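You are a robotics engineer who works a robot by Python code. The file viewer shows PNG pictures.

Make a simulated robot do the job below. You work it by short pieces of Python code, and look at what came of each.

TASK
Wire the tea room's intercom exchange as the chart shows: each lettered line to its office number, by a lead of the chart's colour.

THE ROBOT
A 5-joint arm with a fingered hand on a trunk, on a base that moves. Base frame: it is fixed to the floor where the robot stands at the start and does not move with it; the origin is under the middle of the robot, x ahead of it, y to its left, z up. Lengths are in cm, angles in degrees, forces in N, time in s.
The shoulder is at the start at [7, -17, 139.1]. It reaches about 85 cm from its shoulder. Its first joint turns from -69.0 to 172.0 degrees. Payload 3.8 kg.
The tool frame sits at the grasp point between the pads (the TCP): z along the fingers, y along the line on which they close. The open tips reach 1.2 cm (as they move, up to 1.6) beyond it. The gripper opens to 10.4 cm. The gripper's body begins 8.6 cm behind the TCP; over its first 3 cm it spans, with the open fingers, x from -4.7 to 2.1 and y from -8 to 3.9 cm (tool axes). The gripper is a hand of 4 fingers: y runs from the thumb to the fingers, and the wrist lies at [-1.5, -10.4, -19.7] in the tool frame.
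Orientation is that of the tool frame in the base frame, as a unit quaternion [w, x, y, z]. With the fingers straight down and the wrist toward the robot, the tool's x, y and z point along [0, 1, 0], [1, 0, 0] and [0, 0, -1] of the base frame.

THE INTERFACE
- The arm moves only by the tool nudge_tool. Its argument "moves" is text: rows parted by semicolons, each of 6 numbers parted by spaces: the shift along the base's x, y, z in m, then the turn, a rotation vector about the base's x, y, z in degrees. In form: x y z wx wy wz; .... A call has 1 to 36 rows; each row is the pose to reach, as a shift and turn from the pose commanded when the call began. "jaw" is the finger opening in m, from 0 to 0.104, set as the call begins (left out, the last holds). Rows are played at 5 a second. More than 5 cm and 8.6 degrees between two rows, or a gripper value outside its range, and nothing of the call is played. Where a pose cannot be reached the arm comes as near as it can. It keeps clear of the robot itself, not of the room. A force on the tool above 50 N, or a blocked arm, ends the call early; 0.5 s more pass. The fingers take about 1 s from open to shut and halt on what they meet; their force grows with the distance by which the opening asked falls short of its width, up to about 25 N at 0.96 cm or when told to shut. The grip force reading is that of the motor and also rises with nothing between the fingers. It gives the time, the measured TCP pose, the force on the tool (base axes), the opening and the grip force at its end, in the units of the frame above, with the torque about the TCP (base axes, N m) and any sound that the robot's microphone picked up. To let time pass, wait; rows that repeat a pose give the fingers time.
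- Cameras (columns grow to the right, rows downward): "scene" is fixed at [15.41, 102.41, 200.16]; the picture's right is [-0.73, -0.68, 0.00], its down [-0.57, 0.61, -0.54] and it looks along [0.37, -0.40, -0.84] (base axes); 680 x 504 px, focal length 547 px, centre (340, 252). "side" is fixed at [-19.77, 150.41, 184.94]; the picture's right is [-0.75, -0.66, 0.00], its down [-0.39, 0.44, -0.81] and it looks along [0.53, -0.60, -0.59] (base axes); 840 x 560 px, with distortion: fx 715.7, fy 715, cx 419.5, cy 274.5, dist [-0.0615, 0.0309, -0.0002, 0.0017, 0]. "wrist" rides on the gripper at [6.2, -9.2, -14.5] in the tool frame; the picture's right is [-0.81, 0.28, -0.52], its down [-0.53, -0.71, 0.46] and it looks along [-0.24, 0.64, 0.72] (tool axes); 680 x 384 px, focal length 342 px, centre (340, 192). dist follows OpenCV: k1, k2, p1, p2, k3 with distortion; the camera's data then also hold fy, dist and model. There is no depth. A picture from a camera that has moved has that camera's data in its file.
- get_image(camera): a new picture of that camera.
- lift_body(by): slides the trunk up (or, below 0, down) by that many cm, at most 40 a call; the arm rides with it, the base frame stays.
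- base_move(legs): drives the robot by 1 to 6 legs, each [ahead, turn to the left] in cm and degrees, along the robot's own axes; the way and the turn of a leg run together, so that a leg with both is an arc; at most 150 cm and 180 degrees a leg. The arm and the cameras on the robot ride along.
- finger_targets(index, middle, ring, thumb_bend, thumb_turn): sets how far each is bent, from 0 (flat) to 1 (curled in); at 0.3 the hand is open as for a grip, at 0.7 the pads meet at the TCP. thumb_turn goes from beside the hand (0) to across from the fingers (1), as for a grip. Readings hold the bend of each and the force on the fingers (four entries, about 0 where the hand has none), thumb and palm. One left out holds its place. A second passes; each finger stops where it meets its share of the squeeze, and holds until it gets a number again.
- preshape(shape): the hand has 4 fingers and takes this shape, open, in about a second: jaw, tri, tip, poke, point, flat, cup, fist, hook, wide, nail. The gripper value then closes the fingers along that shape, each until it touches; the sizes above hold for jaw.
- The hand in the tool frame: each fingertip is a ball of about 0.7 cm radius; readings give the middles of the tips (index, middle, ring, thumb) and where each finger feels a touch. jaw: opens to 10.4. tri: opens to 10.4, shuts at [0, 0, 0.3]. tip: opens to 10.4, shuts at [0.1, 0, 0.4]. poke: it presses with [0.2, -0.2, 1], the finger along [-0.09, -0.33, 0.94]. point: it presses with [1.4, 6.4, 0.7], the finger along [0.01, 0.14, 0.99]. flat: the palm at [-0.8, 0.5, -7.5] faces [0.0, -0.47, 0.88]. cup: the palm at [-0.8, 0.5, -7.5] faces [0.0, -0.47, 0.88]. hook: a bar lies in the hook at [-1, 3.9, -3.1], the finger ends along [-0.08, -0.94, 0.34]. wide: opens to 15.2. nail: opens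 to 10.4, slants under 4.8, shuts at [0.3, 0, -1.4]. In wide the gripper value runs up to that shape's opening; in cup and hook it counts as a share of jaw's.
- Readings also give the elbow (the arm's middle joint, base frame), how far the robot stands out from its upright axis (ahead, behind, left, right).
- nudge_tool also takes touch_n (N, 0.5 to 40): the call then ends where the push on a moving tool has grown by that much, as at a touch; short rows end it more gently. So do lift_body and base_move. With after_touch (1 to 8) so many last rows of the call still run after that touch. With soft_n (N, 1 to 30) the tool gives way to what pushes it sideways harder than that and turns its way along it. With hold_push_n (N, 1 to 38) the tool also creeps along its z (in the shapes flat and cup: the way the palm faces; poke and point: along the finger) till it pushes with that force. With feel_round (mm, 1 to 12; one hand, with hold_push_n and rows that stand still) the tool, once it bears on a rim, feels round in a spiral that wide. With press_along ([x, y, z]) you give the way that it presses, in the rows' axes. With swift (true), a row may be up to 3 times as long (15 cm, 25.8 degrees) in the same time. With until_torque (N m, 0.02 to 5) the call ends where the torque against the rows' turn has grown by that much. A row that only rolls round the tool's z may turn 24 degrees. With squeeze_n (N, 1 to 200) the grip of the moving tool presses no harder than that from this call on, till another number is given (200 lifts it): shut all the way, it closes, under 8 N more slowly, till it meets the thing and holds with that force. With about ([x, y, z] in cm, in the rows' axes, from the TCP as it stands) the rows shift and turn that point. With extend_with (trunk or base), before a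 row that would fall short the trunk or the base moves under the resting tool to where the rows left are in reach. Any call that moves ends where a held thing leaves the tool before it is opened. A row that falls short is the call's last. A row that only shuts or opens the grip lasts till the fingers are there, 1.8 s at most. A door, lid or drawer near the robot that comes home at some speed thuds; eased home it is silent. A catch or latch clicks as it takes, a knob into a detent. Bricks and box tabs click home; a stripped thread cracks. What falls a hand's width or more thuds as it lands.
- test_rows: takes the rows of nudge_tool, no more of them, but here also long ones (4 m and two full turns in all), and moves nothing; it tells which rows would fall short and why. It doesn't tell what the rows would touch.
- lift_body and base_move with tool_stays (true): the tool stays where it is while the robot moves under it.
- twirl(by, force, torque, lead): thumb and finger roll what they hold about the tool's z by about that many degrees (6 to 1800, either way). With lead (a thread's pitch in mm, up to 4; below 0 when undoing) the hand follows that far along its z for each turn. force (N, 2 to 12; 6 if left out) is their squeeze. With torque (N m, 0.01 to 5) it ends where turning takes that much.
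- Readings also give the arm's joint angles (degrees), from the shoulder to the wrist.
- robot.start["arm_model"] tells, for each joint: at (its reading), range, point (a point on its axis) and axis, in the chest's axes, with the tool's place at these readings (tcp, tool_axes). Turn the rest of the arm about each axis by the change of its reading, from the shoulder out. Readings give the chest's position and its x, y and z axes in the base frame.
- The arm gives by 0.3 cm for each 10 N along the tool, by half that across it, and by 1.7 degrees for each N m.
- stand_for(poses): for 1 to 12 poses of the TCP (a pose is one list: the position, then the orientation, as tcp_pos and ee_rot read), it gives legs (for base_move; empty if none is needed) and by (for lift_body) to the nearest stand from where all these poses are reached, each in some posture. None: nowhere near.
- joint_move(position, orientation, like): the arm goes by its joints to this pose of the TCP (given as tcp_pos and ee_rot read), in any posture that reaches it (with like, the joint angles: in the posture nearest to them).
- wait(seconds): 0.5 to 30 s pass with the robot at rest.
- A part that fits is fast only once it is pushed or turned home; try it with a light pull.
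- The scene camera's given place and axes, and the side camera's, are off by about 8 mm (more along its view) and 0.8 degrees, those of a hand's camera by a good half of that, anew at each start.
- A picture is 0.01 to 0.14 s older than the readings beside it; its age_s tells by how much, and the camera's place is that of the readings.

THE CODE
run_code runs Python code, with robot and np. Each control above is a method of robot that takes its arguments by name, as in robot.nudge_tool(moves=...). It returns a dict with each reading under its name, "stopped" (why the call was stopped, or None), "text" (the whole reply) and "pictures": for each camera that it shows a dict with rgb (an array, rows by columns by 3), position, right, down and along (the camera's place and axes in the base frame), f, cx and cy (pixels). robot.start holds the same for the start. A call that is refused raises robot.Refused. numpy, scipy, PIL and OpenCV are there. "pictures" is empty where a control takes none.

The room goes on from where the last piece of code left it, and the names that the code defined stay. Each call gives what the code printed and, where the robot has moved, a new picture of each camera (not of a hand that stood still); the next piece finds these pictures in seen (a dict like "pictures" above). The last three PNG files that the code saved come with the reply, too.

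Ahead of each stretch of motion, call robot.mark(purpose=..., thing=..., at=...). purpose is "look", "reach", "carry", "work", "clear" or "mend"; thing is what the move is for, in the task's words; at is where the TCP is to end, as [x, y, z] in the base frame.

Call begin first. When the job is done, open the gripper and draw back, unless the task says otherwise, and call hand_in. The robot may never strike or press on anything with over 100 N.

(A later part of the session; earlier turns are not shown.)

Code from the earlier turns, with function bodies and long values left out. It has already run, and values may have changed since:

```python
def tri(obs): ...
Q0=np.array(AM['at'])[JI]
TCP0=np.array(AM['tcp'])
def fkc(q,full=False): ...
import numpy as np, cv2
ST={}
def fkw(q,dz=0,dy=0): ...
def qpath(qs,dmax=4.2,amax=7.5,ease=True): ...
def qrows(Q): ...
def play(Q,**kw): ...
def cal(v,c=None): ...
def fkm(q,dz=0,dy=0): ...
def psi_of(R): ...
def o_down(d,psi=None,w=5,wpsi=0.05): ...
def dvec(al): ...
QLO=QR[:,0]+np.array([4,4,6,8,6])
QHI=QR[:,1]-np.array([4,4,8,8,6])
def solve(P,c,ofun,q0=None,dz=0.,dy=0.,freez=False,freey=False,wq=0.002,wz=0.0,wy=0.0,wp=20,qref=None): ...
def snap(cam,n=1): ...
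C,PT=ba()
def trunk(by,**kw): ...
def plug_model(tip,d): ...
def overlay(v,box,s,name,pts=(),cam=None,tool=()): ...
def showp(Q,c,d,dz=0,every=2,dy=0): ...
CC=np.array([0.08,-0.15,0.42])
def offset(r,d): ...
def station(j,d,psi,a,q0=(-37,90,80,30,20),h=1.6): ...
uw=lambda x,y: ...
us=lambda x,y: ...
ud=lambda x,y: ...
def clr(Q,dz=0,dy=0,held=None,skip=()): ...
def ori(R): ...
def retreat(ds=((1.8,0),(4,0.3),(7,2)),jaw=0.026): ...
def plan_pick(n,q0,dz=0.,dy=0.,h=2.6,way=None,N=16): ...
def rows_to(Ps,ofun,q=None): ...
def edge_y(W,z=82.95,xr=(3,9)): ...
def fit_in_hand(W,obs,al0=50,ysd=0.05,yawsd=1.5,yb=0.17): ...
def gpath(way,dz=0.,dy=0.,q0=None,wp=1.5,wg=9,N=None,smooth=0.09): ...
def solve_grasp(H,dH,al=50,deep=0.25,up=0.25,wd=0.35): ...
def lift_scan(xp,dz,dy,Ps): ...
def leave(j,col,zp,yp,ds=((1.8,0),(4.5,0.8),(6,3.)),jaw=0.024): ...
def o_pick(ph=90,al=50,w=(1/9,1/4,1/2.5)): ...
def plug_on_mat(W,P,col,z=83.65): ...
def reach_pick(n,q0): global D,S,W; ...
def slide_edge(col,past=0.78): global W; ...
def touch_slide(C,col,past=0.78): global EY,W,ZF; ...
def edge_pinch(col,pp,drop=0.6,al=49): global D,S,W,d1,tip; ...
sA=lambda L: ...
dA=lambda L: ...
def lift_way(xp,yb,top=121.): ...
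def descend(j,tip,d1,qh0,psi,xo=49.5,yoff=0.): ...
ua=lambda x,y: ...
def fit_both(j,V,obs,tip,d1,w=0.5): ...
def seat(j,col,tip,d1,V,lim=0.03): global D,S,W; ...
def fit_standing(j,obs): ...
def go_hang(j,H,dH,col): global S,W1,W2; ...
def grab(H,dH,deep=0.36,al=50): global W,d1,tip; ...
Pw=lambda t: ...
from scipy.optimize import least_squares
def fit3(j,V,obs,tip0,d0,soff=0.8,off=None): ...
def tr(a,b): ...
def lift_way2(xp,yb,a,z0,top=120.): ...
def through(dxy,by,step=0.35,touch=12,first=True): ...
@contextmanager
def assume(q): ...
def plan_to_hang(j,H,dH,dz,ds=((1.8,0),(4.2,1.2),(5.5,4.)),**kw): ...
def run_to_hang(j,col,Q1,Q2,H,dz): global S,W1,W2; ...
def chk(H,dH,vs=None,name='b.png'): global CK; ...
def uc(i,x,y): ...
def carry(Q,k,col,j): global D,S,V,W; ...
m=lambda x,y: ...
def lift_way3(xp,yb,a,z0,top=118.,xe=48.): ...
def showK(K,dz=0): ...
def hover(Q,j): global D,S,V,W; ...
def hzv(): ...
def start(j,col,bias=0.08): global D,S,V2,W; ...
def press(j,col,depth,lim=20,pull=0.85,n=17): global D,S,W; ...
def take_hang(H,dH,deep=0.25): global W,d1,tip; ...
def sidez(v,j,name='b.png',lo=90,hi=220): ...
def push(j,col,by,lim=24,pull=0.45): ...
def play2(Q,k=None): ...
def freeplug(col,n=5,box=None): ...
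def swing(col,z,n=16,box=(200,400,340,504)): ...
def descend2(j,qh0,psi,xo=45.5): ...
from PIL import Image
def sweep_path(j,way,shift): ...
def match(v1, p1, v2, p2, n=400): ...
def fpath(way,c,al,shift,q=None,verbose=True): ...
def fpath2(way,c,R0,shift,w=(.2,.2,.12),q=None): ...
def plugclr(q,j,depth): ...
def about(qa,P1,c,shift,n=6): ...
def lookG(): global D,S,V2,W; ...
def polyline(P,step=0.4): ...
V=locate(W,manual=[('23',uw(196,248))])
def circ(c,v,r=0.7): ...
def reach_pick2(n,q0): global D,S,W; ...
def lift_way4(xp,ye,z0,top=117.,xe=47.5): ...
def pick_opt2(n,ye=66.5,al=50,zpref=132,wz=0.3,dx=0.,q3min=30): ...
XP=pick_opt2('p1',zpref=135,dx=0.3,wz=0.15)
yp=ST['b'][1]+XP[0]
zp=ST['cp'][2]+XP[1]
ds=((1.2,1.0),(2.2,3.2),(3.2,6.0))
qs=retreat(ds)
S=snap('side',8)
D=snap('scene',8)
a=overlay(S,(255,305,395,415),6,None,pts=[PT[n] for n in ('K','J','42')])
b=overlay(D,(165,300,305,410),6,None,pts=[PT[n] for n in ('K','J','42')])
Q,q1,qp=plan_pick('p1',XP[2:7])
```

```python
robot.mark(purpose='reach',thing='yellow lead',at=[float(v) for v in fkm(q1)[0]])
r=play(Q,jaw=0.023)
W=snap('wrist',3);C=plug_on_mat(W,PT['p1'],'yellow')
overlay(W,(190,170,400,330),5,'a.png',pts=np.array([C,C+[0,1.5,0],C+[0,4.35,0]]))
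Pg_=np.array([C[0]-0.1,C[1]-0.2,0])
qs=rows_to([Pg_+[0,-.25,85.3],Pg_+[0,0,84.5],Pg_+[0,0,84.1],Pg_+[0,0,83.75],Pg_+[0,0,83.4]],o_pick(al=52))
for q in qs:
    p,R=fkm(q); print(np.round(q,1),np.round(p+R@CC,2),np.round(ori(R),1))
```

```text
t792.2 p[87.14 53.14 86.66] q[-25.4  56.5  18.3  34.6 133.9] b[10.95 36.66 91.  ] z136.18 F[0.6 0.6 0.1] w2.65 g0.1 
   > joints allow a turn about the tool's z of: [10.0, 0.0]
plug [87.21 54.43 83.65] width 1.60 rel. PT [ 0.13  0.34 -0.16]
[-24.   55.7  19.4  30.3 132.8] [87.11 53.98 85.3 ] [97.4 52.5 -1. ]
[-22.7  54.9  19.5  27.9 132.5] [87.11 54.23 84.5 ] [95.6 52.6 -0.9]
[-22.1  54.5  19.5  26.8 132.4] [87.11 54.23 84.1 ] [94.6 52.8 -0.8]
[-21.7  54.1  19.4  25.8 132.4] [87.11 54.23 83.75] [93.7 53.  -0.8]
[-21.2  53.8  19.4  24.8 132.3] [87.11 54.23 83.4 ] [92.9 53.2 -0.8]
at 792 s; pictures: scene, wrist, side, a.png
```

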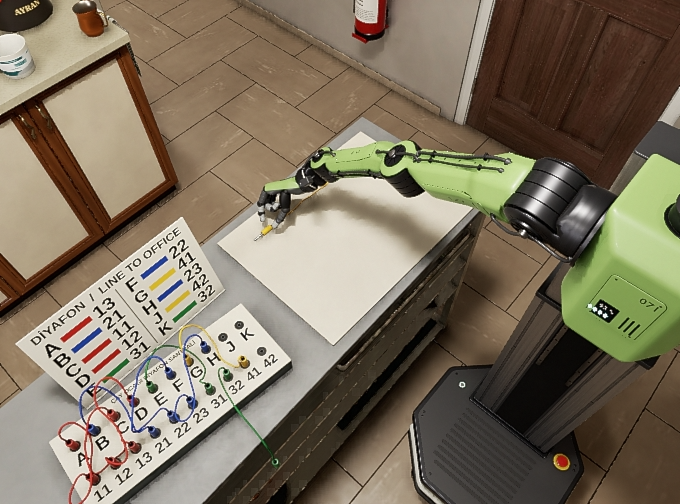

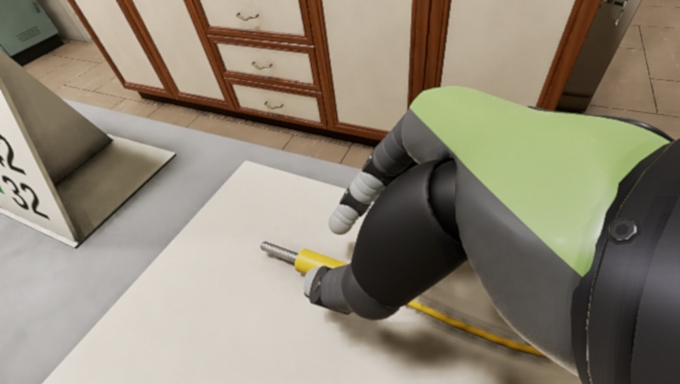

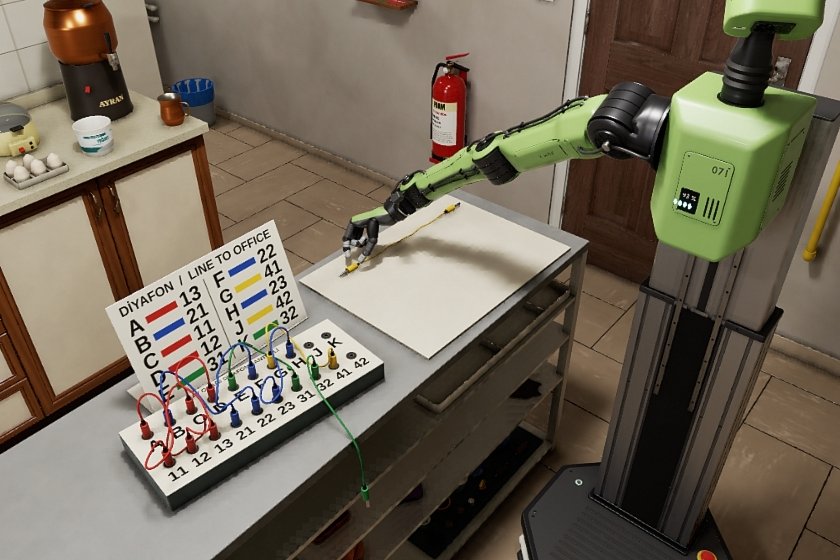

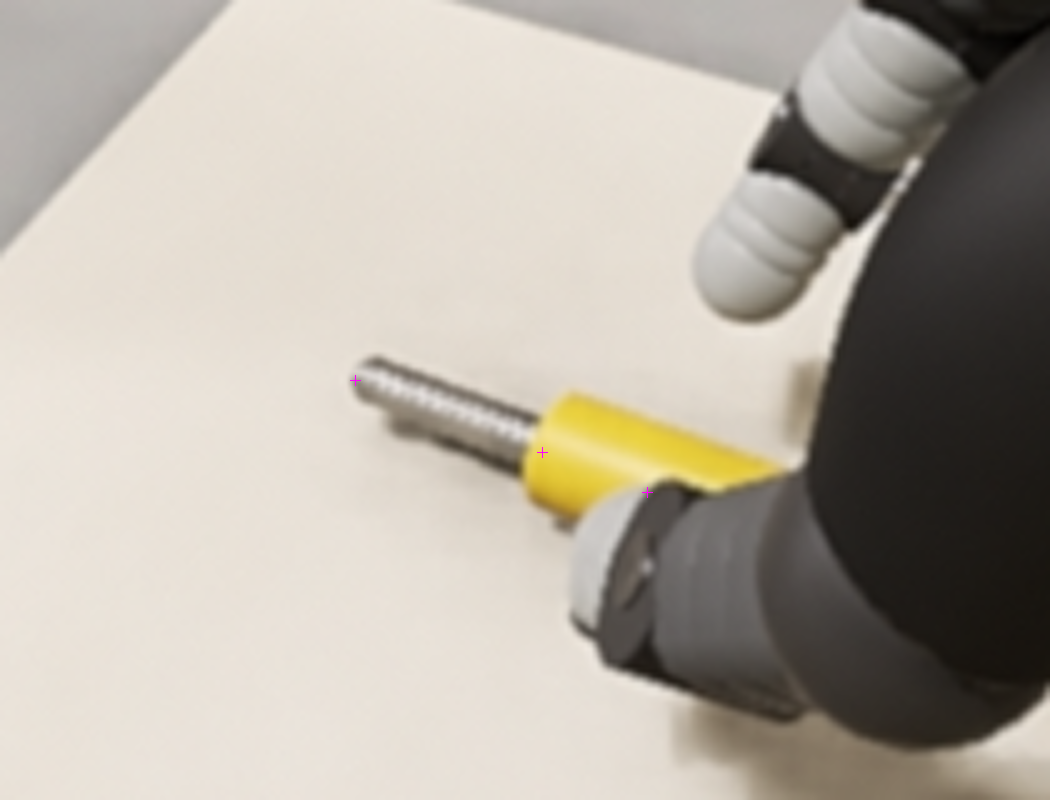

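```python
print(edge_y(W))
```

```text
edge [65.71 65.62 65.68 65.71 65.77 65.68 65.68 65.68 65.74 65.71 65.71 65.8 ]
65.71000000000006
at 792 s; pictures: none, as the robot has not moved
```

```python
pp,cp=touch_slide(C,'yellow',past=0.75); print(pp,cp,ori(ST['R']))
```

```text
edge [65.71 65.62 65.68 65.71 65.77 65.68 65.68 65.68 65.74 65.71 65.71 65.8 ]
t794.2 p[87.32 53.96 84.  ] q[-21.7  54.2  19.5  25.9 132.3] b[10.95 36.66 91.  ] z136.17 F[-0.3  0.6  0.1] w2.25 g9.7 STOP: stopped in row 5: the force on the tool changed by as much as was asked; the commanded pose now lies on the row's line, as far along as the tool got
   > touch: [[0.01, 0.87, 0.28], -, -, [-0.06, -0.58, 0.18]]
   > joints allow a turn about the tool's z of: [0.0, 0.0]
   > stopped in row 5: the force on the tool changed by as much as was asked; the commanded pose now lies on the row's line, as far along as the tool got
t795.1 p[87.31 53.84 84.02] q[-21.8  54.3  19.4  26.  132.4] b[10.95 36.66 91.  ] z136.18 F[0.1 0.3 2. ] w1.59 g2.7 
   > mean force: [0.0, 0.01, 0.35]
   > touch: [[-0.04, 0.86, 0.44], -, -, [-0.1, -0.76, 0.39]]
   > joints allow a turn about the tool's z of: [0.0, 0.0]
flat pinch [87.33 54.01 83.77] offset 0.30 [1.6, 0.0, 0.0, 0.0, 1.8, 0.0]
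slide end [-11.  53.  33.  -1. 133.] [83.21 49.81  0.94] 0.93
t797.5 p[87.09 66.25 84.12] q[-10.8  53.   33.7  -1.5 132.4] b[10.95 36.66 91.  ] z136.18 F[-0.3  0.1 -0.3] w1.66 g3.1 
   > touch: [[-0.03, 0.92, 0.4], -, -, [-0.11, -0.56, 0.3]]
   > joints allow a turn about the tool's z of: [0.0, 0.0]
offset 0.33 [87.24 66.42 83.95] [1.8, 0.0, 0.0, 0.0, 1.8, 0.0]
edge [65.08 64.24 65.65 65.65 65.68 65.65]
plug [87.54 66.78 83.37] width 1.80 rel. PT [ 0.44  0.26 -0.3 ]
pinch past edge 0.86, centre past edge 1.05 z 83.6711213785982 83.73388721039277
0.8633905179236905 1.04593409028314 [83.22 49.75  1.06]
at 798 s; pictures: scene, wrist, side, a.png
```

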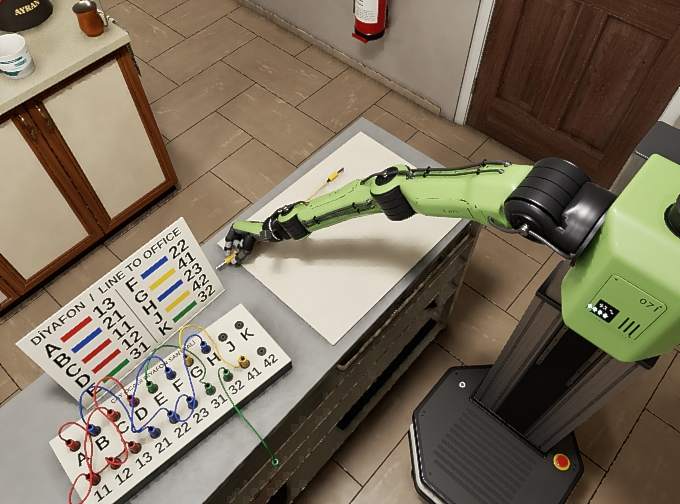

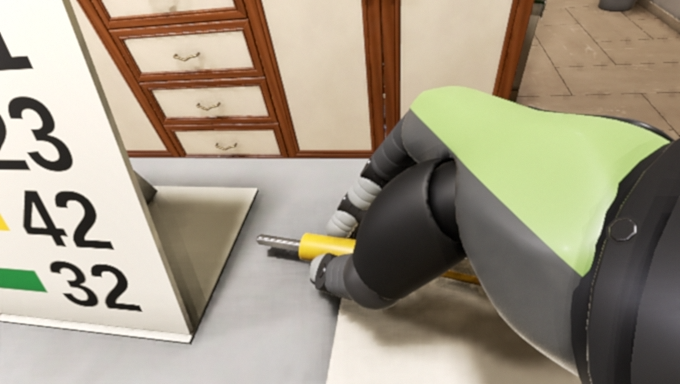

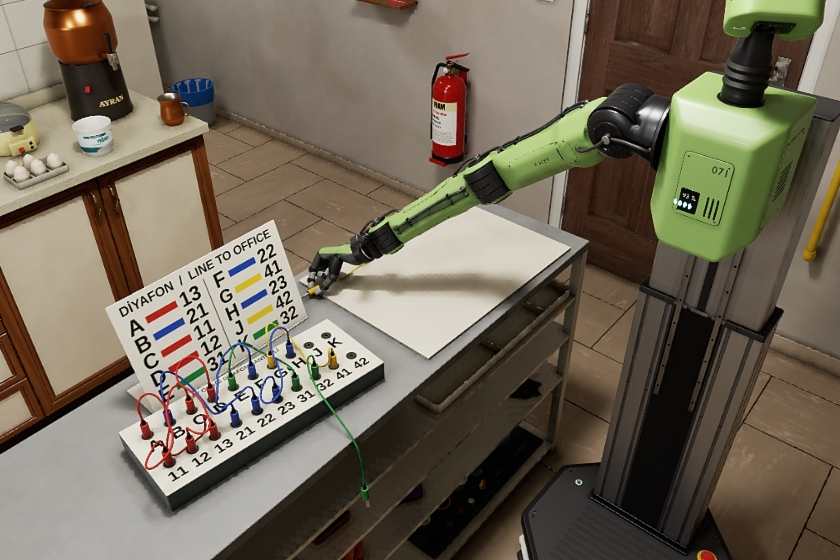

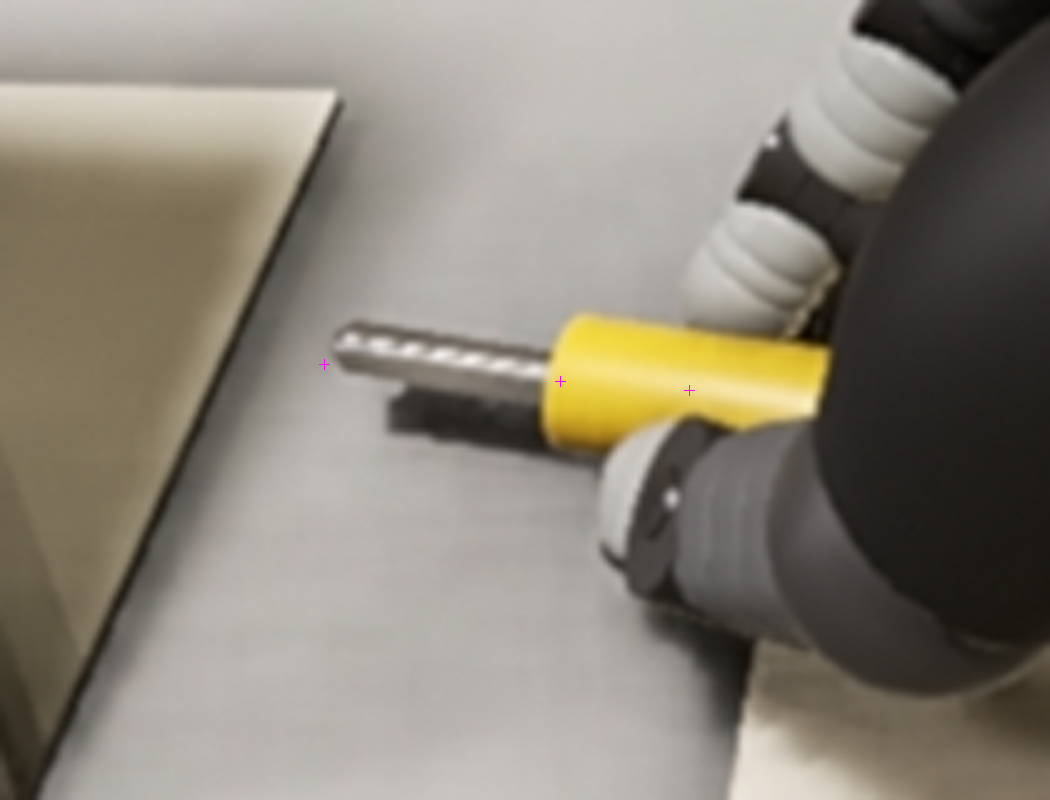

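```python
print(ZF,ST['tips'][[0,3]],ST['bend'])
o=edge_pinch('yellow',pp,drop=0.25)
print(ST['p'],ST['tips'][[0,3]],ST['finger forces'])
```

```text
83.73388721039277 [[-0.02  1.4   0.29]
 [ 0.08 -1.15  0.22]] [0.65, 0.97, 0.99, 0.65, 1.0]
[ -9.  52.  31.   0. 132.] [82.68 48.78  0.39] 0.15
t798.4 p[87.11 66.09 83.63] q[ -9.4  52.2  31.    0.6 132.3] b[10.95 36.67 91.  ] z136.17 F[0.6 0.1 0.4] w1.87 g0.0 
   > joints allow a turn about the tool's z of: [0.0, 0.0]
t799.5 p[87.11 66.08 83.64] q[ -9.4  52.3  31.1   0.5 132.3] b[10.95 36.66 91.  ] z136.17 F[-0.7  0.1 -0.3] w1.05 g5.7 
   > mean force: [-0.23, 0.02, 0.15]
   > touch: [[0.09, 0.9, 0.4], -, -, [0.07, -0.61, 0.36]]
   > joints allow a turn about the tool's z of: [0.0, 0.0]
offset 0.08 [87.27 66.34 83.44] [82.7 48.9  0.3]
[87.11 66.08 83.64] [[ 0.15  1.4   0.39]
 [ 0.   -1.15  0.27]] [5.9, 0.1, 0.1, 0.1, 6.0, 0.0]
at 800 s; pictures: scene, wrist, side, a.png
```

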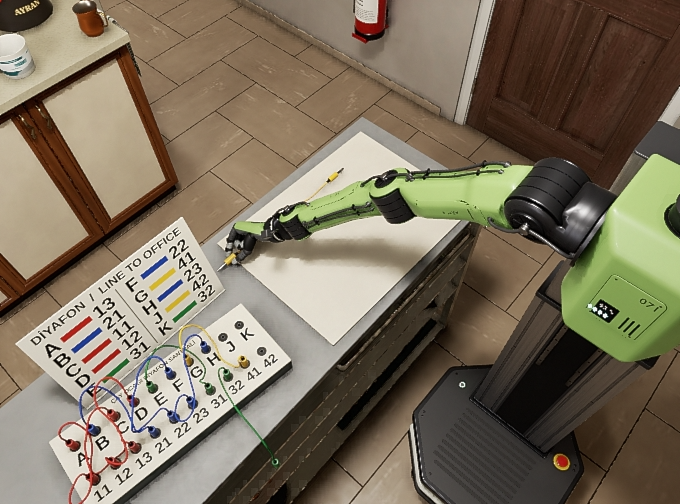

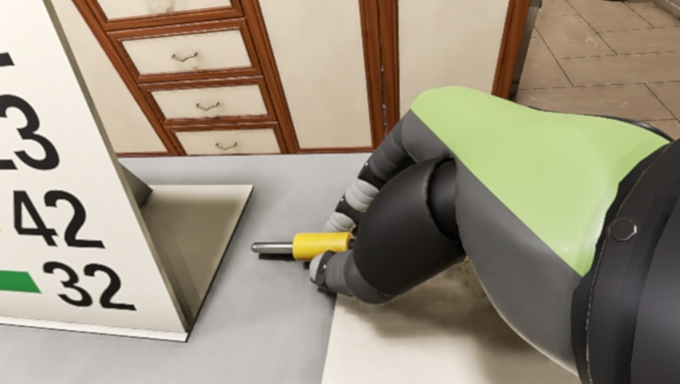

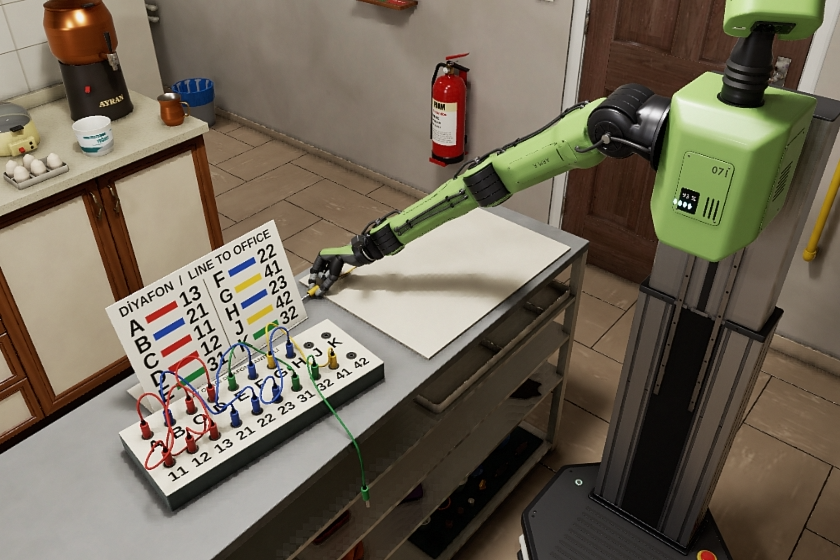

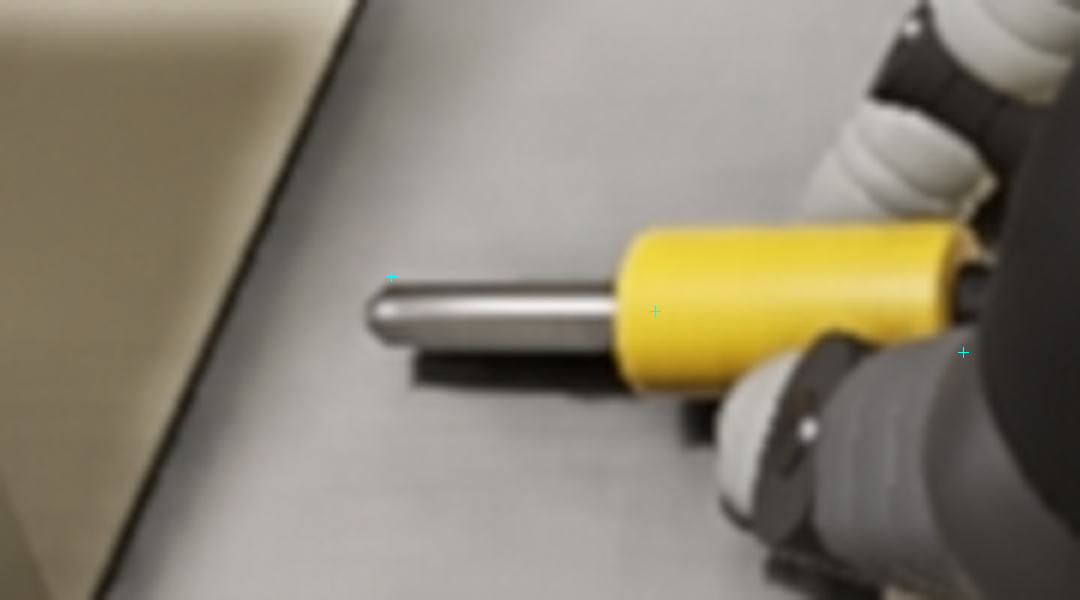

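```python
tip,d1=fit_in_hand(W,[(0.3,uw(398,316),0.5),(None,uw(590,315),0.4),(2.85,uw(638,312),0.8),(5.85,uw(945,303),1.5)],al0=42,yawsd=2)
print(ST['R']@d1)
yb=ST['b'][1]
for dzl in (0,):
    w=[((86.7,65.3,90.2),(-0.55,0,0.83),(-28,65,35,25,130)),
       ((85.5,64.5,97.4),(-0.33,0.0,0.92),(-40,80,30,50,115)),
       ((83.5,64.3,104.6),(0.02,0.0,0.95),(-45,90,22,75,84)),
       ((78,65,111.3),(0.3,-0.05,0.9),(-48,95,25,95,49)),
       ((63.5,67,116.3),(0.6,-0.2,0.76),(-42,98,47,107,20)),
       ((47.5,70,116),(0.8,-0.15,0.56),(-48,110,75,105,-20))]
    K=gpath(w,wg=7); showK(K)
    Q=qpath(K,dmax=4,amax=8.4,ease=False); print(len(Q),clr(Q[1:],held=tip))
for a,psi in ((42.2,80),(42.2,72),(40,80)):
    qh0,zh,_,c=station('42',dvec(50),psi,a); print(a,psi,np.round(qh0),round(zh+4.8,1),round(c,2))
```

```text
alpha 41.2 yaw -5.6 along 0.66 offset 0.04 y -0.02 ct [0.07 0.3  0.33] res [ 0.6 -0.1 -0.4 -0.6  0.3 -0.6  0.9 -0.3 -2.8]
[ 0.03  0.99 -0.13]
[ -9.  52.  31.   0. 132.] [87.  66.4 83.4] [-0.66 -0.01  0.75] psi 82
[-24.  63.  35.  22. 127.] [86.7 65.3 90.2] [-0.59 -0.11  0.8 ] psi 101
[-37.  75.  34.  44. 110.] [85.4 64.4 97.5] [-0.34 -0.18  0.92] psi 119
[-44.  85.  28.  69.  81.] [ 83.5  64.2 104.7] [-0.03 -0.17  0.99] psi 108
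[-46.  92.  26.  94.  54.] [ 78.1  65.3 111.1] [ 0.13 -0.23  0.96] psi 108
[-43.  98.  47. 107.  36.] [ 63.9  69.7 114.1] [ 0.25 -0.48  0.84] psi 148
[-47. 106.  77. 107. -15.] [ 47.5  70.3 115.9] [ 0.83 -0.35  0.44] psi 161
30 {}
42.2 80 [-41.  81.  79.  40.  -2.] 132.7 0.0
42.2 72 [-39.  76.  82.  30.  -2.] 134.8 0.0
40 80 [-42.  78.  78.  41.  -6.] 134.7 0.0
at 800 s; pictures: none, as the robot has not moved
```

```python
w[4]=((63.5,65.5,117.5),(0.5,-0.35,0.78),(-42,98,47,107,30)); w[5]=((47.5,70,116.5),(0.8,-0.25,0.53),(-48,110,75,105,-15))
K=gpath(w,wg=7); showK(K)
Q=qpath(K,dmax=4,amax=8.4,ease=False); c_=clr(Q[1:],held=tip); print(len(Q),c_)
t_=robot.test_rows(moves=qrows(Q[:14]))['text']; print(t_[:30])
assert 'every row' in t_ and not c_
robot.mark(purpose='carry',thing='yellow lead, to office 42',at=[float(v) for v in PT['42']+[0,0,7]])
r=play2(Q,14); print('offset',offset(r,d1),ST['tips'][[0,3]],ST['finger forces'])
W=snap('wrist',3); S=snap('side',2)
overlay(W,(190,195,370,295),6,'a.png',tool=plug_model(tip,d1));
```

```text
[ -9.  52.  31.   0. 132.] [87.  66.4 83.4] [-0.66 -0.01  0.75] psi 82
[-24.  63.  35.  22. 126.] [86.7 65.3 90.2] [-0.58 -0.11  0.8 ] psi 101
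[-37.  75.  34.  44. 110.] [85.4 64.4 97.5] [-0.34 -0.18  0.92] psi 119
[-44.  85.  28.  68.  83.] [ 83.6  64.2 104.7] [-0.05 -0.17  0.99] psi 113
[-45.  92.  25.  93.  62.] [ 78.1  65.3 111.1] [ 0.04 -0.24  0.97] psi 121
[-41.  97.  46. 107.  54.] [ 63.9  68.8 114.8] [ 0.   -0.51  0.86] psi 164
[-44. 104.  77. 107.  -8.] [ 47.5  70.2 116.5] [ 0.8  -0.4   0.45] psi 161
30 {}
every row is in reach
fingerti
t802.8 p[ 82.41  64.83 106.89] q[-44.9  87.   27.5  74.5  77. ] b[10.95 36.66 91.  ] z136.17 F[-0.1 -0.6  0. ] w1.06 g5.0 
   > touch: [[0.04, 0.97, 0.4], -, -, [0.11, -0.64, 0.26]]
   > joints allow a turn about the tool's z of: [0.0, 0.0]
t806.6 p[ 47.94  70.01 116.89] q[-43.3 103.4  77.2 107.2  -7.5] b[10.95 36.66 91.  ] z136.17 F[0.4 0.5 0. ] w0.84 g5.3 
   > touch: [[0.1, 0.9, 0.41], -, -, [0.01, -0.7, 0.28]]
   > joints allow a turn about the tool's z of: [0.0, 0.0]
offset 0.05983130156711415 [[ 0.15  1.4   0.39]
 [ 0.   -1.15  0.27]] [5.6, 0.0, 0.0, 0.1, 5.7, 0.0]
at 807 s; pictures: scene, wrist, side, a.png
```

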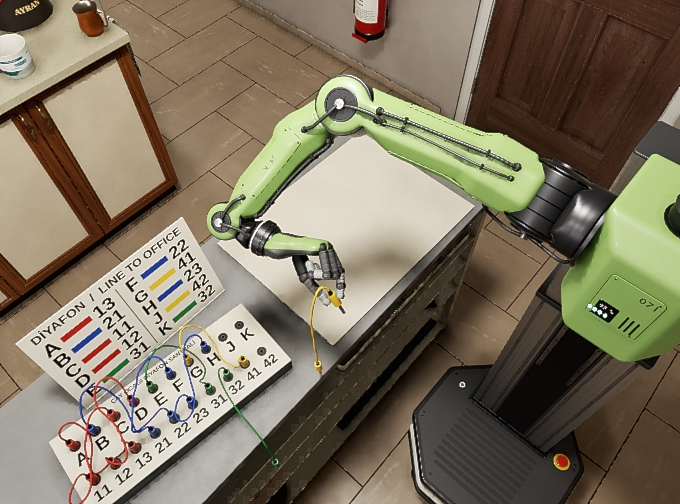

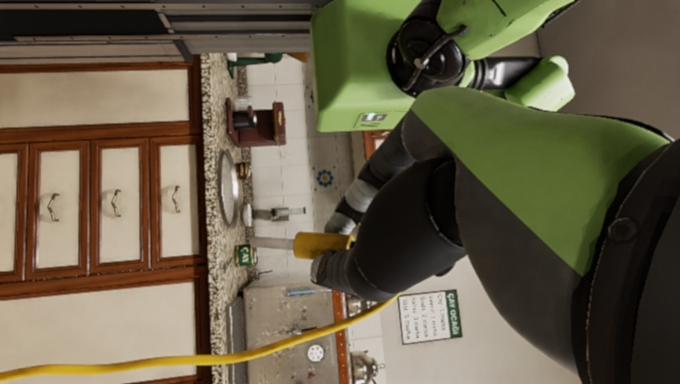

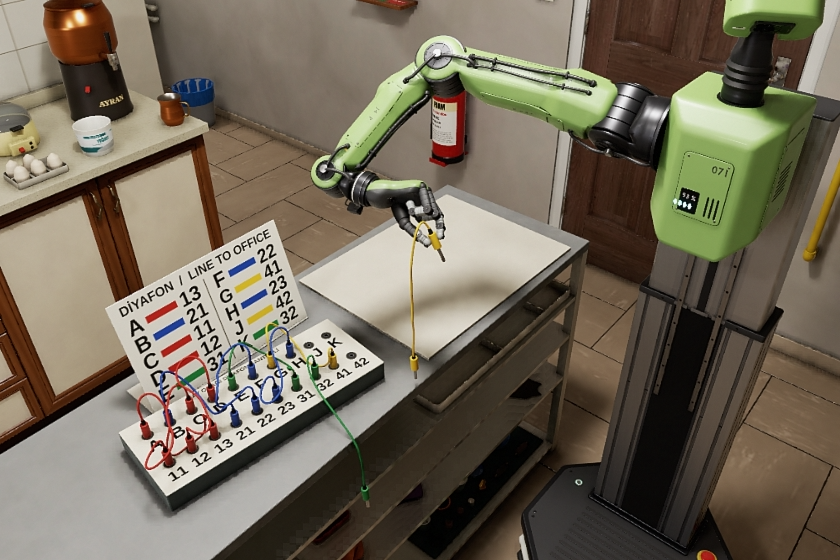

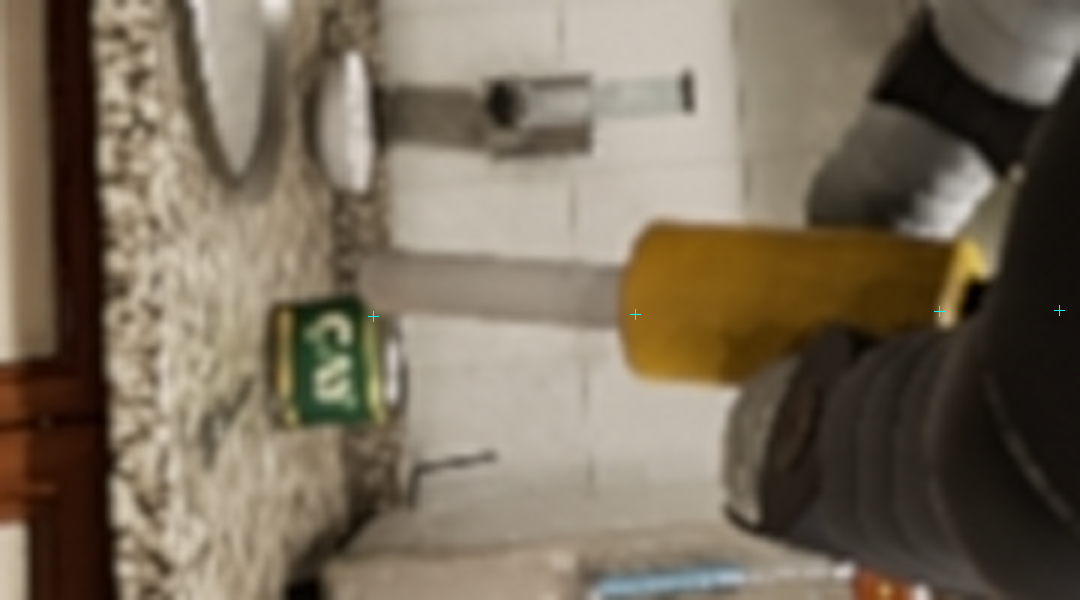

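```python
tip,d1=fit_in_hand(W,[(0.3,uw(390,283),0.5),(None,uw(600,296),0.4),(2.85,uw(642,300),0.8),(5.85,uw(962,320),1.5)],al0=46,yawsd=2)
for dz in (0,-3,-5):
    q,_,_,c=solve(PT['42']+[0,0,-0.75],tip,o_down(d1,None,2),q0=(-38,78,78,38,0),dz=dz)
    print(dz,np.round(q),'psi %.0f'%psi_of(fkm(q,dz)[1]),round(c,2),clr([q],dz-2.3))
S1=snap('side',1);D1=snap('scene',1)
a=overlay(S1,(385,300,445,400),8,None);b=overlay(D1,(290,300,350,400),8,None)
Image.fromarray(np.hstack([a,b])).save('b.png')
print(tri([(cal(S1),np.array([414.,357.])),(cal(D1),np.array([318.,364.]))]))
```

```text
alpha 47.8 yaw -5.1 along 0.54 offset 0.08 y -0.02 ct [0.07 0.3  0.33] res [ 0.6 -0.4  0.2 -0.4 -0.1 -0.9  0.2 -0.4 -2.5]
0 [-34.  65.  85.  17.   2.] psi 60 0.0 {'panel': (2.0, 0, 4), 'soft': (3.3, 0, 0)}
-3 [-37.  73.  81.  30.   3.] psi 71 0.0 {'panel': (2.0, 0, 4), 'soft': (3.6, 0, 0)}
-5 [-39.  77.  78.  38.   3.] psi 78 0.0 {'panel': (2.0, 0, 4), 'soft': (3.8, 0, 0)}
(array([49.33, 73.45, 90.28]), [np.float64(0.13105173469143433), np.float64(0.14075466202637268)])
at 809 s; pictures: b.png
```

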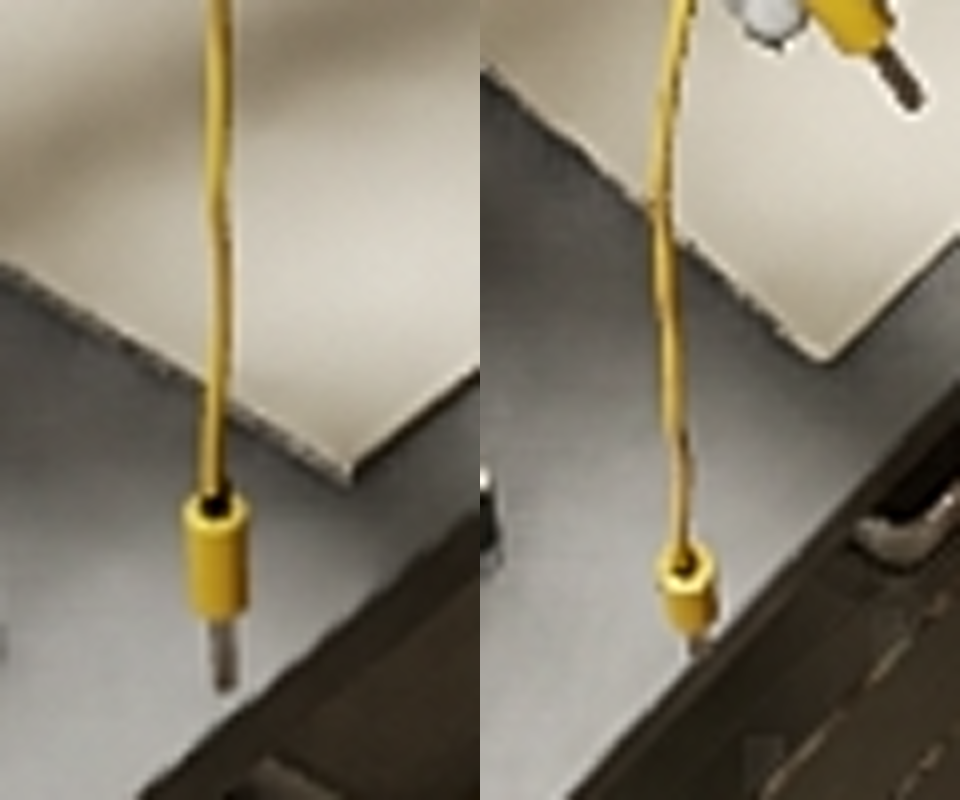

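```python
K0=gpath([((45.5,72.5,116.2),(0.82,-0.28,0.5),ST['q']),((44.6,76,114.5),(0.82,-0.12,0.55),(-48,112,80,100,-20))],wg=5); showK(K0)
Q0=qpath(K0,dmax=2.2); print(len(Q0),clr(Q0,held=tip))
r=play(Q0); assert not r['stopped']
trunk(-4)
qh0,_,_,c=solve(PT['42']+[0,0,1.9],tip,o_down(d1,None,2),q0=(-40,80,76,45,0)); psi=psi_of(fkm(qh0)[1]); print(np.round(qh0),psi,c)
Q=descend('42',tip,d1,qh0,psi,xo=45.6)
showp(Q,CC,d1,every=2); print(robot.test_rows(moves=qrows(Q))['text'][:30])
```

```text
[-43. 103.  77. 107.  -8.] [ 47.7  70.2 116.6] [ 0.79 -0.41  0.45] psi 161
[-44. 108.  81. 100. -12.] [ 45.5  72.5 116.2] [ 0.82 -0.29  0.49] psi 159
[-44. 113.  83.  89. -17.] [ 44.6  76.  114.5] [ 0.83 -0.12  0.55] psi 152
Traceback (most recent call last):
  File "code424", line 2, in <module>
    Q0=qpath(K0,dmax=2.2); print(len(Q0),clr(Q0,held=tip))
                                         ~~~^^^^^^^^^^^^^
  File "code125", line 2, in clr
    X,rr,p,R=spheres(np.array(Q),dz,dy,held)
             ~~~~~~~^^^^^^^^^^^^^^^^^^^^^^^^
  File "code4", line 15, in fkc
    Ri=rod(JA[i],np.radians(q[i]-Q0[i])); ti=JP[i]-Ri@JP[i]
  File "code4", line 10, in rod
    return np.eye(3)+np.sin(t)*K+(1-np.cos(t))*K@K
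                     ~~~~~~~~~^~
ValueError: operands could not be broadcast together with shapes (5,) (3,3)
at 809 s; pictures: none, as the robot has not moved
```

```python
Qtmp=Q0
am=robot.start['arm_model']
Q0=np.array(am['at'])[[0,1,3,5,6]]
print(fkc(Q0)[0],TCP0, fkw(ST['q'])[0],ST['p'])
assert np.linalg.norm(fkw(ST['q'])[0]-ST['p'])<1.2
Qo=Qtmp; print(len(Qo),clr(Qo,held=tip),robot.test_rows(moves=qrows(Qo))['text'][:30])
r=play(Qo); assert not r['stopped']
trunk(-4)
qh0,_,_,c=solve(PT['42']+[0,0,1.9],tip,o_down(d1,None,2),q0=(-40,80,76,45,0)); psi=psi_of(fkm(qh0)[1]); print(np.round(qh0),psi,c)
Q=descend('42',tip,d1,qh0,psi,xo=45.6)
showp(Q,CC,d1,every=2); print(robot.test_rows(moves=qrows(Q))['text'][:30])
```

```text
[ 46.63 -39.62 -36.22] [ 46.63 -39.62 -36.22] [ 47.98  70.04 117.06] [ 47.94  70.01 116.89]
5 {} every row is in reach
fingerti
t811.9 p[ 44.77  75.74 114.94] q[-44.5 113.   83.3  89.2 -17.6] b[10.95 36.66 91.  ] z136.17 F[ 0.1 -0.6 -0.9] w0.92 g5.4 
   > touch: [[0.1, 0.91, 0.43], -, -, [0.04, -0.59, 0.39]]
   > joints allow a turn about the tool's z of: [0.0, 0.0]
t813.0 p[ 44.73  75.91 110.92] q[-44.3 113.   83.3  89.1 -17.4] b[10.95 36.67 91.  ] z131.92 F[ 0.4 -0.1  0. ] w0.92 g5.4 
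   > touch: [[0.03, 0.93, 0.36], -, -, [0.02, -0.56, 0.3]]
[-39.  80.  76.  45.   3.] 83.2569872087363 1.557185764140473e-05
13 [-39.  80.  76.  45.   3.] psi 83 {'soft': (3.8, 12, 0)} home {'panel': (2.2, 0, 4), 'soft': (3.9, 0, 0)}
[-45 114  84  85 -19] pinch [ 44.5  76.8 109.4] pin [-0.1   0.08 -0.99] g [ 0.82 -0.08  0.57] psi 150
[-49 115  85  71 -22] pinch [ 45.7  79.4 104.7] pin [ 0.07  0.17 -0.98] g [0.77 0.08 0.63] psi 137
[-49 110  82  64 -19] pinch [ 50.2  80.9 102.2] pin [ 0.17  0.16 -0.97] g [0.75 0.14 0.65] psi 122
[-49 102  79  61 -13] pinch [54.9 80.  99.7] pin [ 0.17  0.08 -0.98] g [0.74 0.1  0.67] psi 111
[-47  94  77  57  -6] pinch [57.7 78.7 97.3] pin [ 0.11  0.01 -0.99] g [0.73 0.02 0.68] psi 101
[-42  86  77  52   0] pinch [59.5 78.8 96. ] pin [ 0.01 -0.   -1.  ] g [ 0.74 -0.08  0.67] psi 93
[-39  80  76  45   3] pinch [62.1 78.8 93.8] pin [ 0.  0. -1.] g [ 0.74 -0.09  0.67] psi 83
[-39  80  76  45   3] pinch [62.1 78.8 93.8] pin [ 0.  0. -1.] g [ 0.74 -0.09  0.67] psi 83
every row is in reach
fingerti
at 813 s; pictures: scene, wrist, side
```

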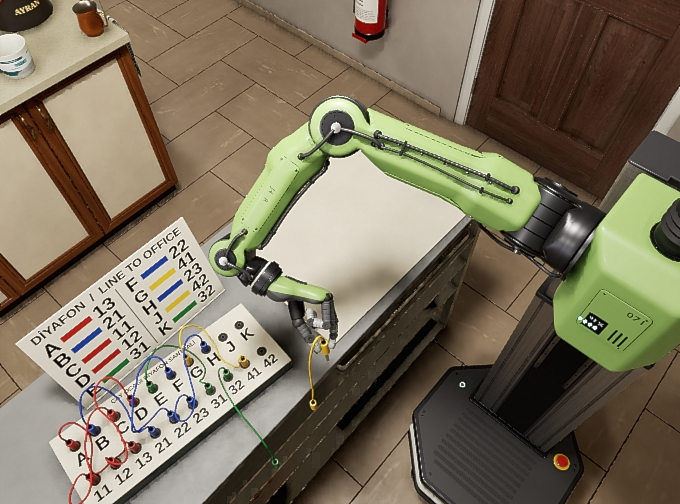

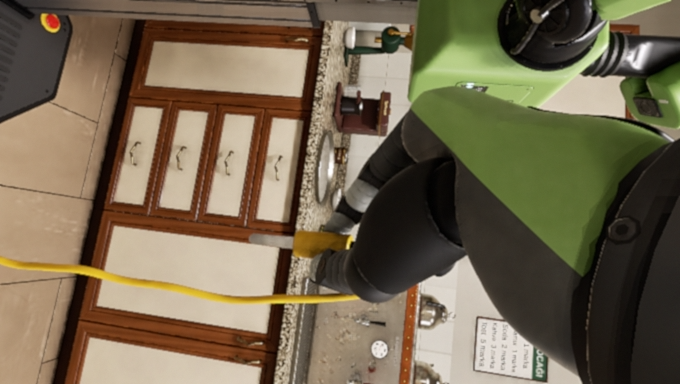

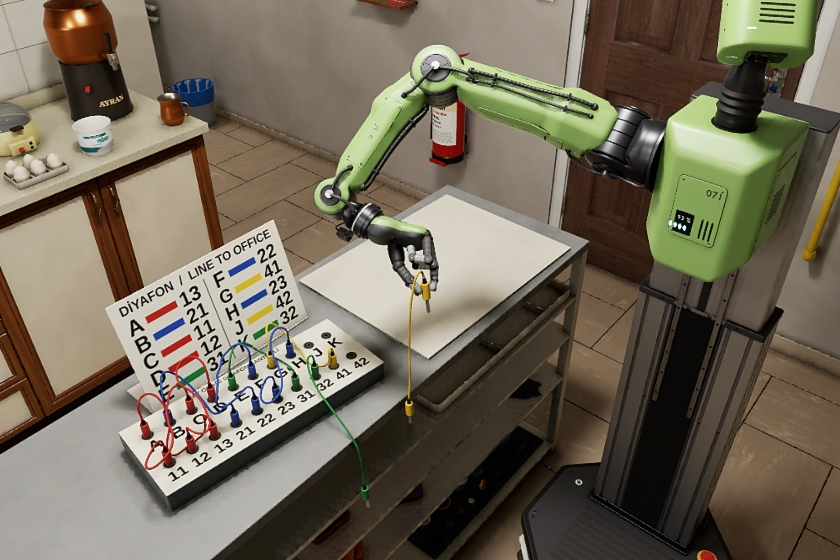

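```python
hover(Q,'42')
```

```text
t819.1 p[62.02 78.38 94.07] q[-39.5  80.2  75.9  44.7   2.6] b[10.95 36.66 91.  ] z131.97 F[-0.2  0.3  0.2] w1.06 g6.1 
   > touch: [[0.05, 0.91, 0.38], -, -, [0.09, -0.59, 0.27]]
   > joints allow a turn about the tool's z of: [0.0, 0.0]
offset -0.0008421427600715931
42 0.75 [-0.07 -0.01]; 
shift [ 0.06  0.02 -0.    0.   -0.01 -0.  ] res [-0.  0.]
at 820 s; pictures: scene, wrist, side, a.png
```

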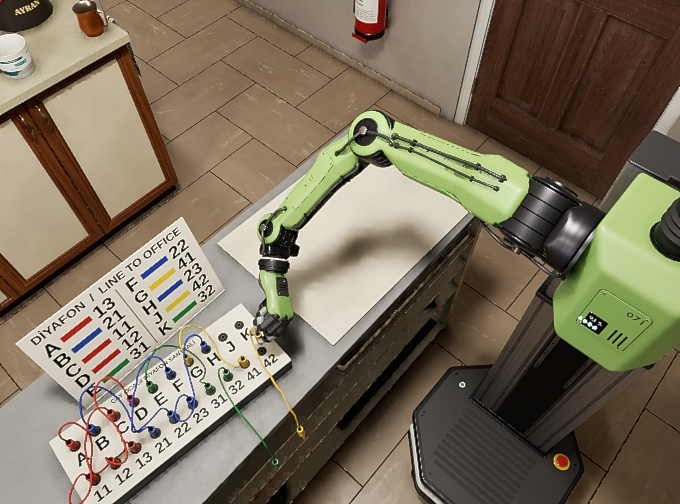

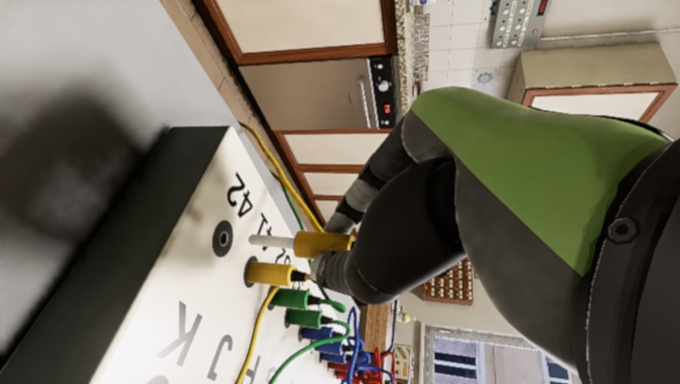

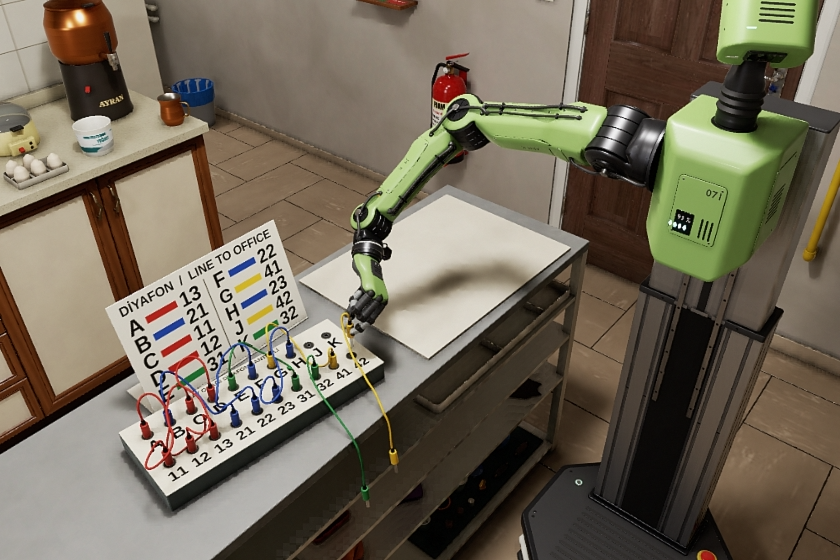

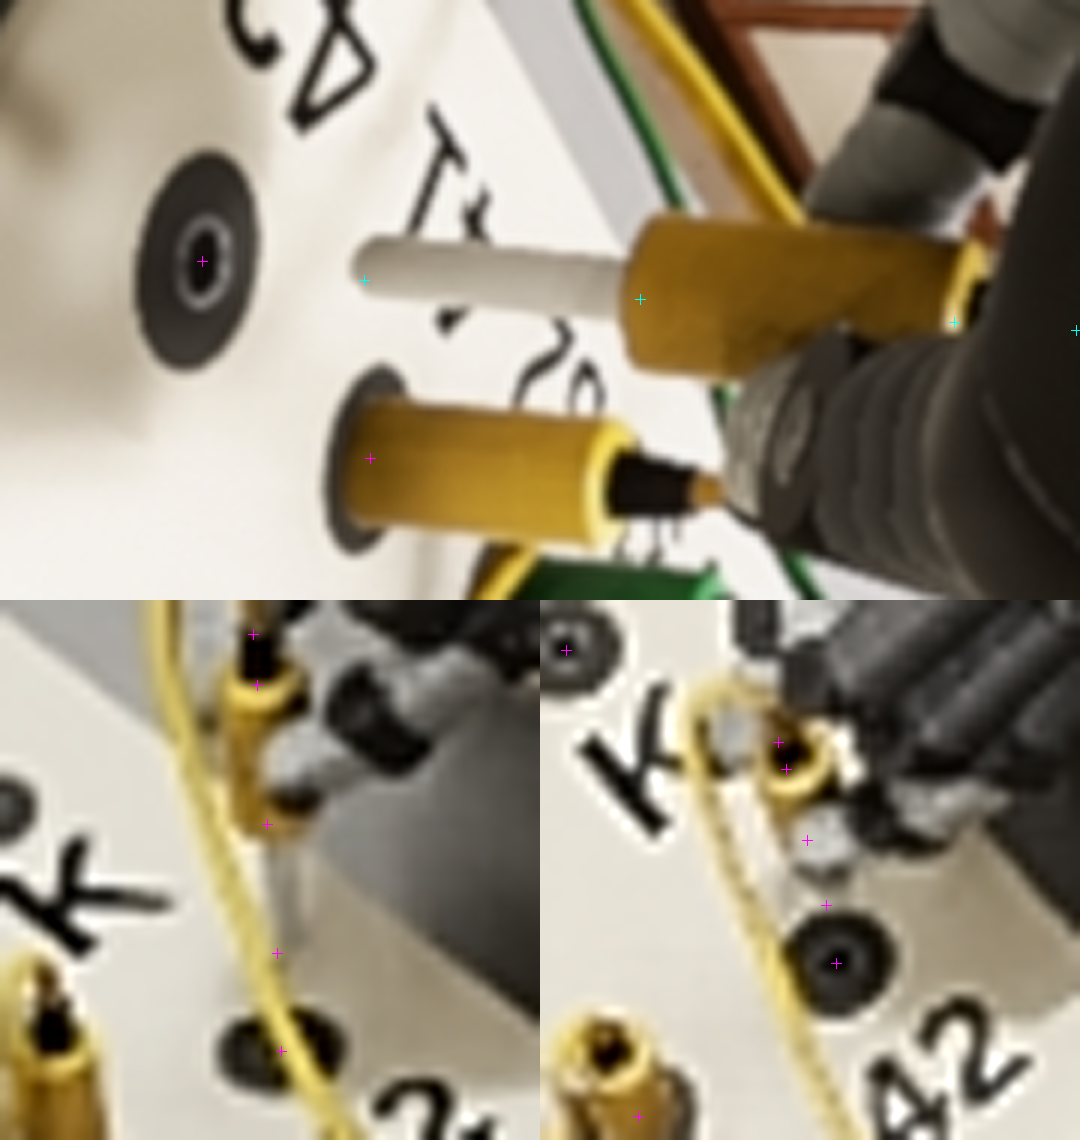

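```python
obs=[(V,0.3,uw(385,266),0.5),(V,None,uw(600,288),0.4),(V,2.85,uw(643,293),0.8),(V,5.85,uw(965,322),1.5),(S,0.3,us(290,925),1.0),(S,None,us(283,865),0.5),(S,5.85,us(263,678),0.5),(D,5.85,ud(795,758),0.6)]
t3,d3=fit3('42',V,obs,tip,d1)
t2,d2=fit_both('42',V,obs,tip,d1)
print(t3,t2)
assert np.linalg.norm(t3-t2)<0.3
tip=(t3+t2)/2; d1=(d3+d2)/np.linalg.norm(d3+d2)
start('42','yellow',bias=0.03)
```

```text
alpha 50.3 yaw -4.9 pinch s=4.77 perp 0.13 side off [0.   0.36] res [ 0.2  0.3 -0.1 -0.3 -0.3 -0.3  0.1  0.2  0.   0.3 -0.4 -0.3 -0.7 -0.3  0.5  0.6 -0.3  0.   0.5]
world d [-0.01 -0.04 -1.  ] tip rel jack [ 0.18 -0.67  2.08]
tip [ 3.8  -0.23  3.32] d [ 0.77 -0.1   0.63] alpha 50.5 yaw -5.5 len 4.26 off [ 0.1  -0.05 -0.13] res [ 0.3  0.5 -0.5 -0.3 -0.5 -0.3 -0.3  0.1 -0.1  0.1 -0.5 -0.1 -0.8  0.6 -0.8  0.7  0.1  0.3 -0. ]
alpha 50.4 yaw -4.2 along 0.54 offset 0.09 y -0.03 ct [0.07 0.3  0.33] res [ 1.  -0.4  0.  -0.8 -0.1 -1.1  0.5 -0.6 -2.8]
[ 0.   -0.05 -1.  ] [ 0.17 -0.62  2.05]
[-0.02 -0.04 -1.  ] [ 0.06 -0.43  1.96]
[ 3.81 -0.25  3.27] [ 3.79 -0.16  3.41]
enter [-36.8  73.2  79.4  34.4  -0.2] 0.004 psi 75
t821.2 p[61.76 78.76 91.45] q[-36.8  73.1  79.1  34.9  -0.2] b[10.95 36.66 91.  ] z131.97 F[ 0.2  1.  -0.8] w1.06 g5.8 
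   > touch: [[0.11, 0.84, 0.51], -, -, [-0.04, -0.68, 0.28]]
   > joints allow a turn about the tool's z of: [0.0, 0.0]
tip rel. jack [-0.04  0.08 -0.75] offset 0.18
{'panel': (2.1, 0, 4), 'soft': (3.5, 0, 0)}
no jacks seen
at 822 s; pictures: scene, wrist, side, a.png
```

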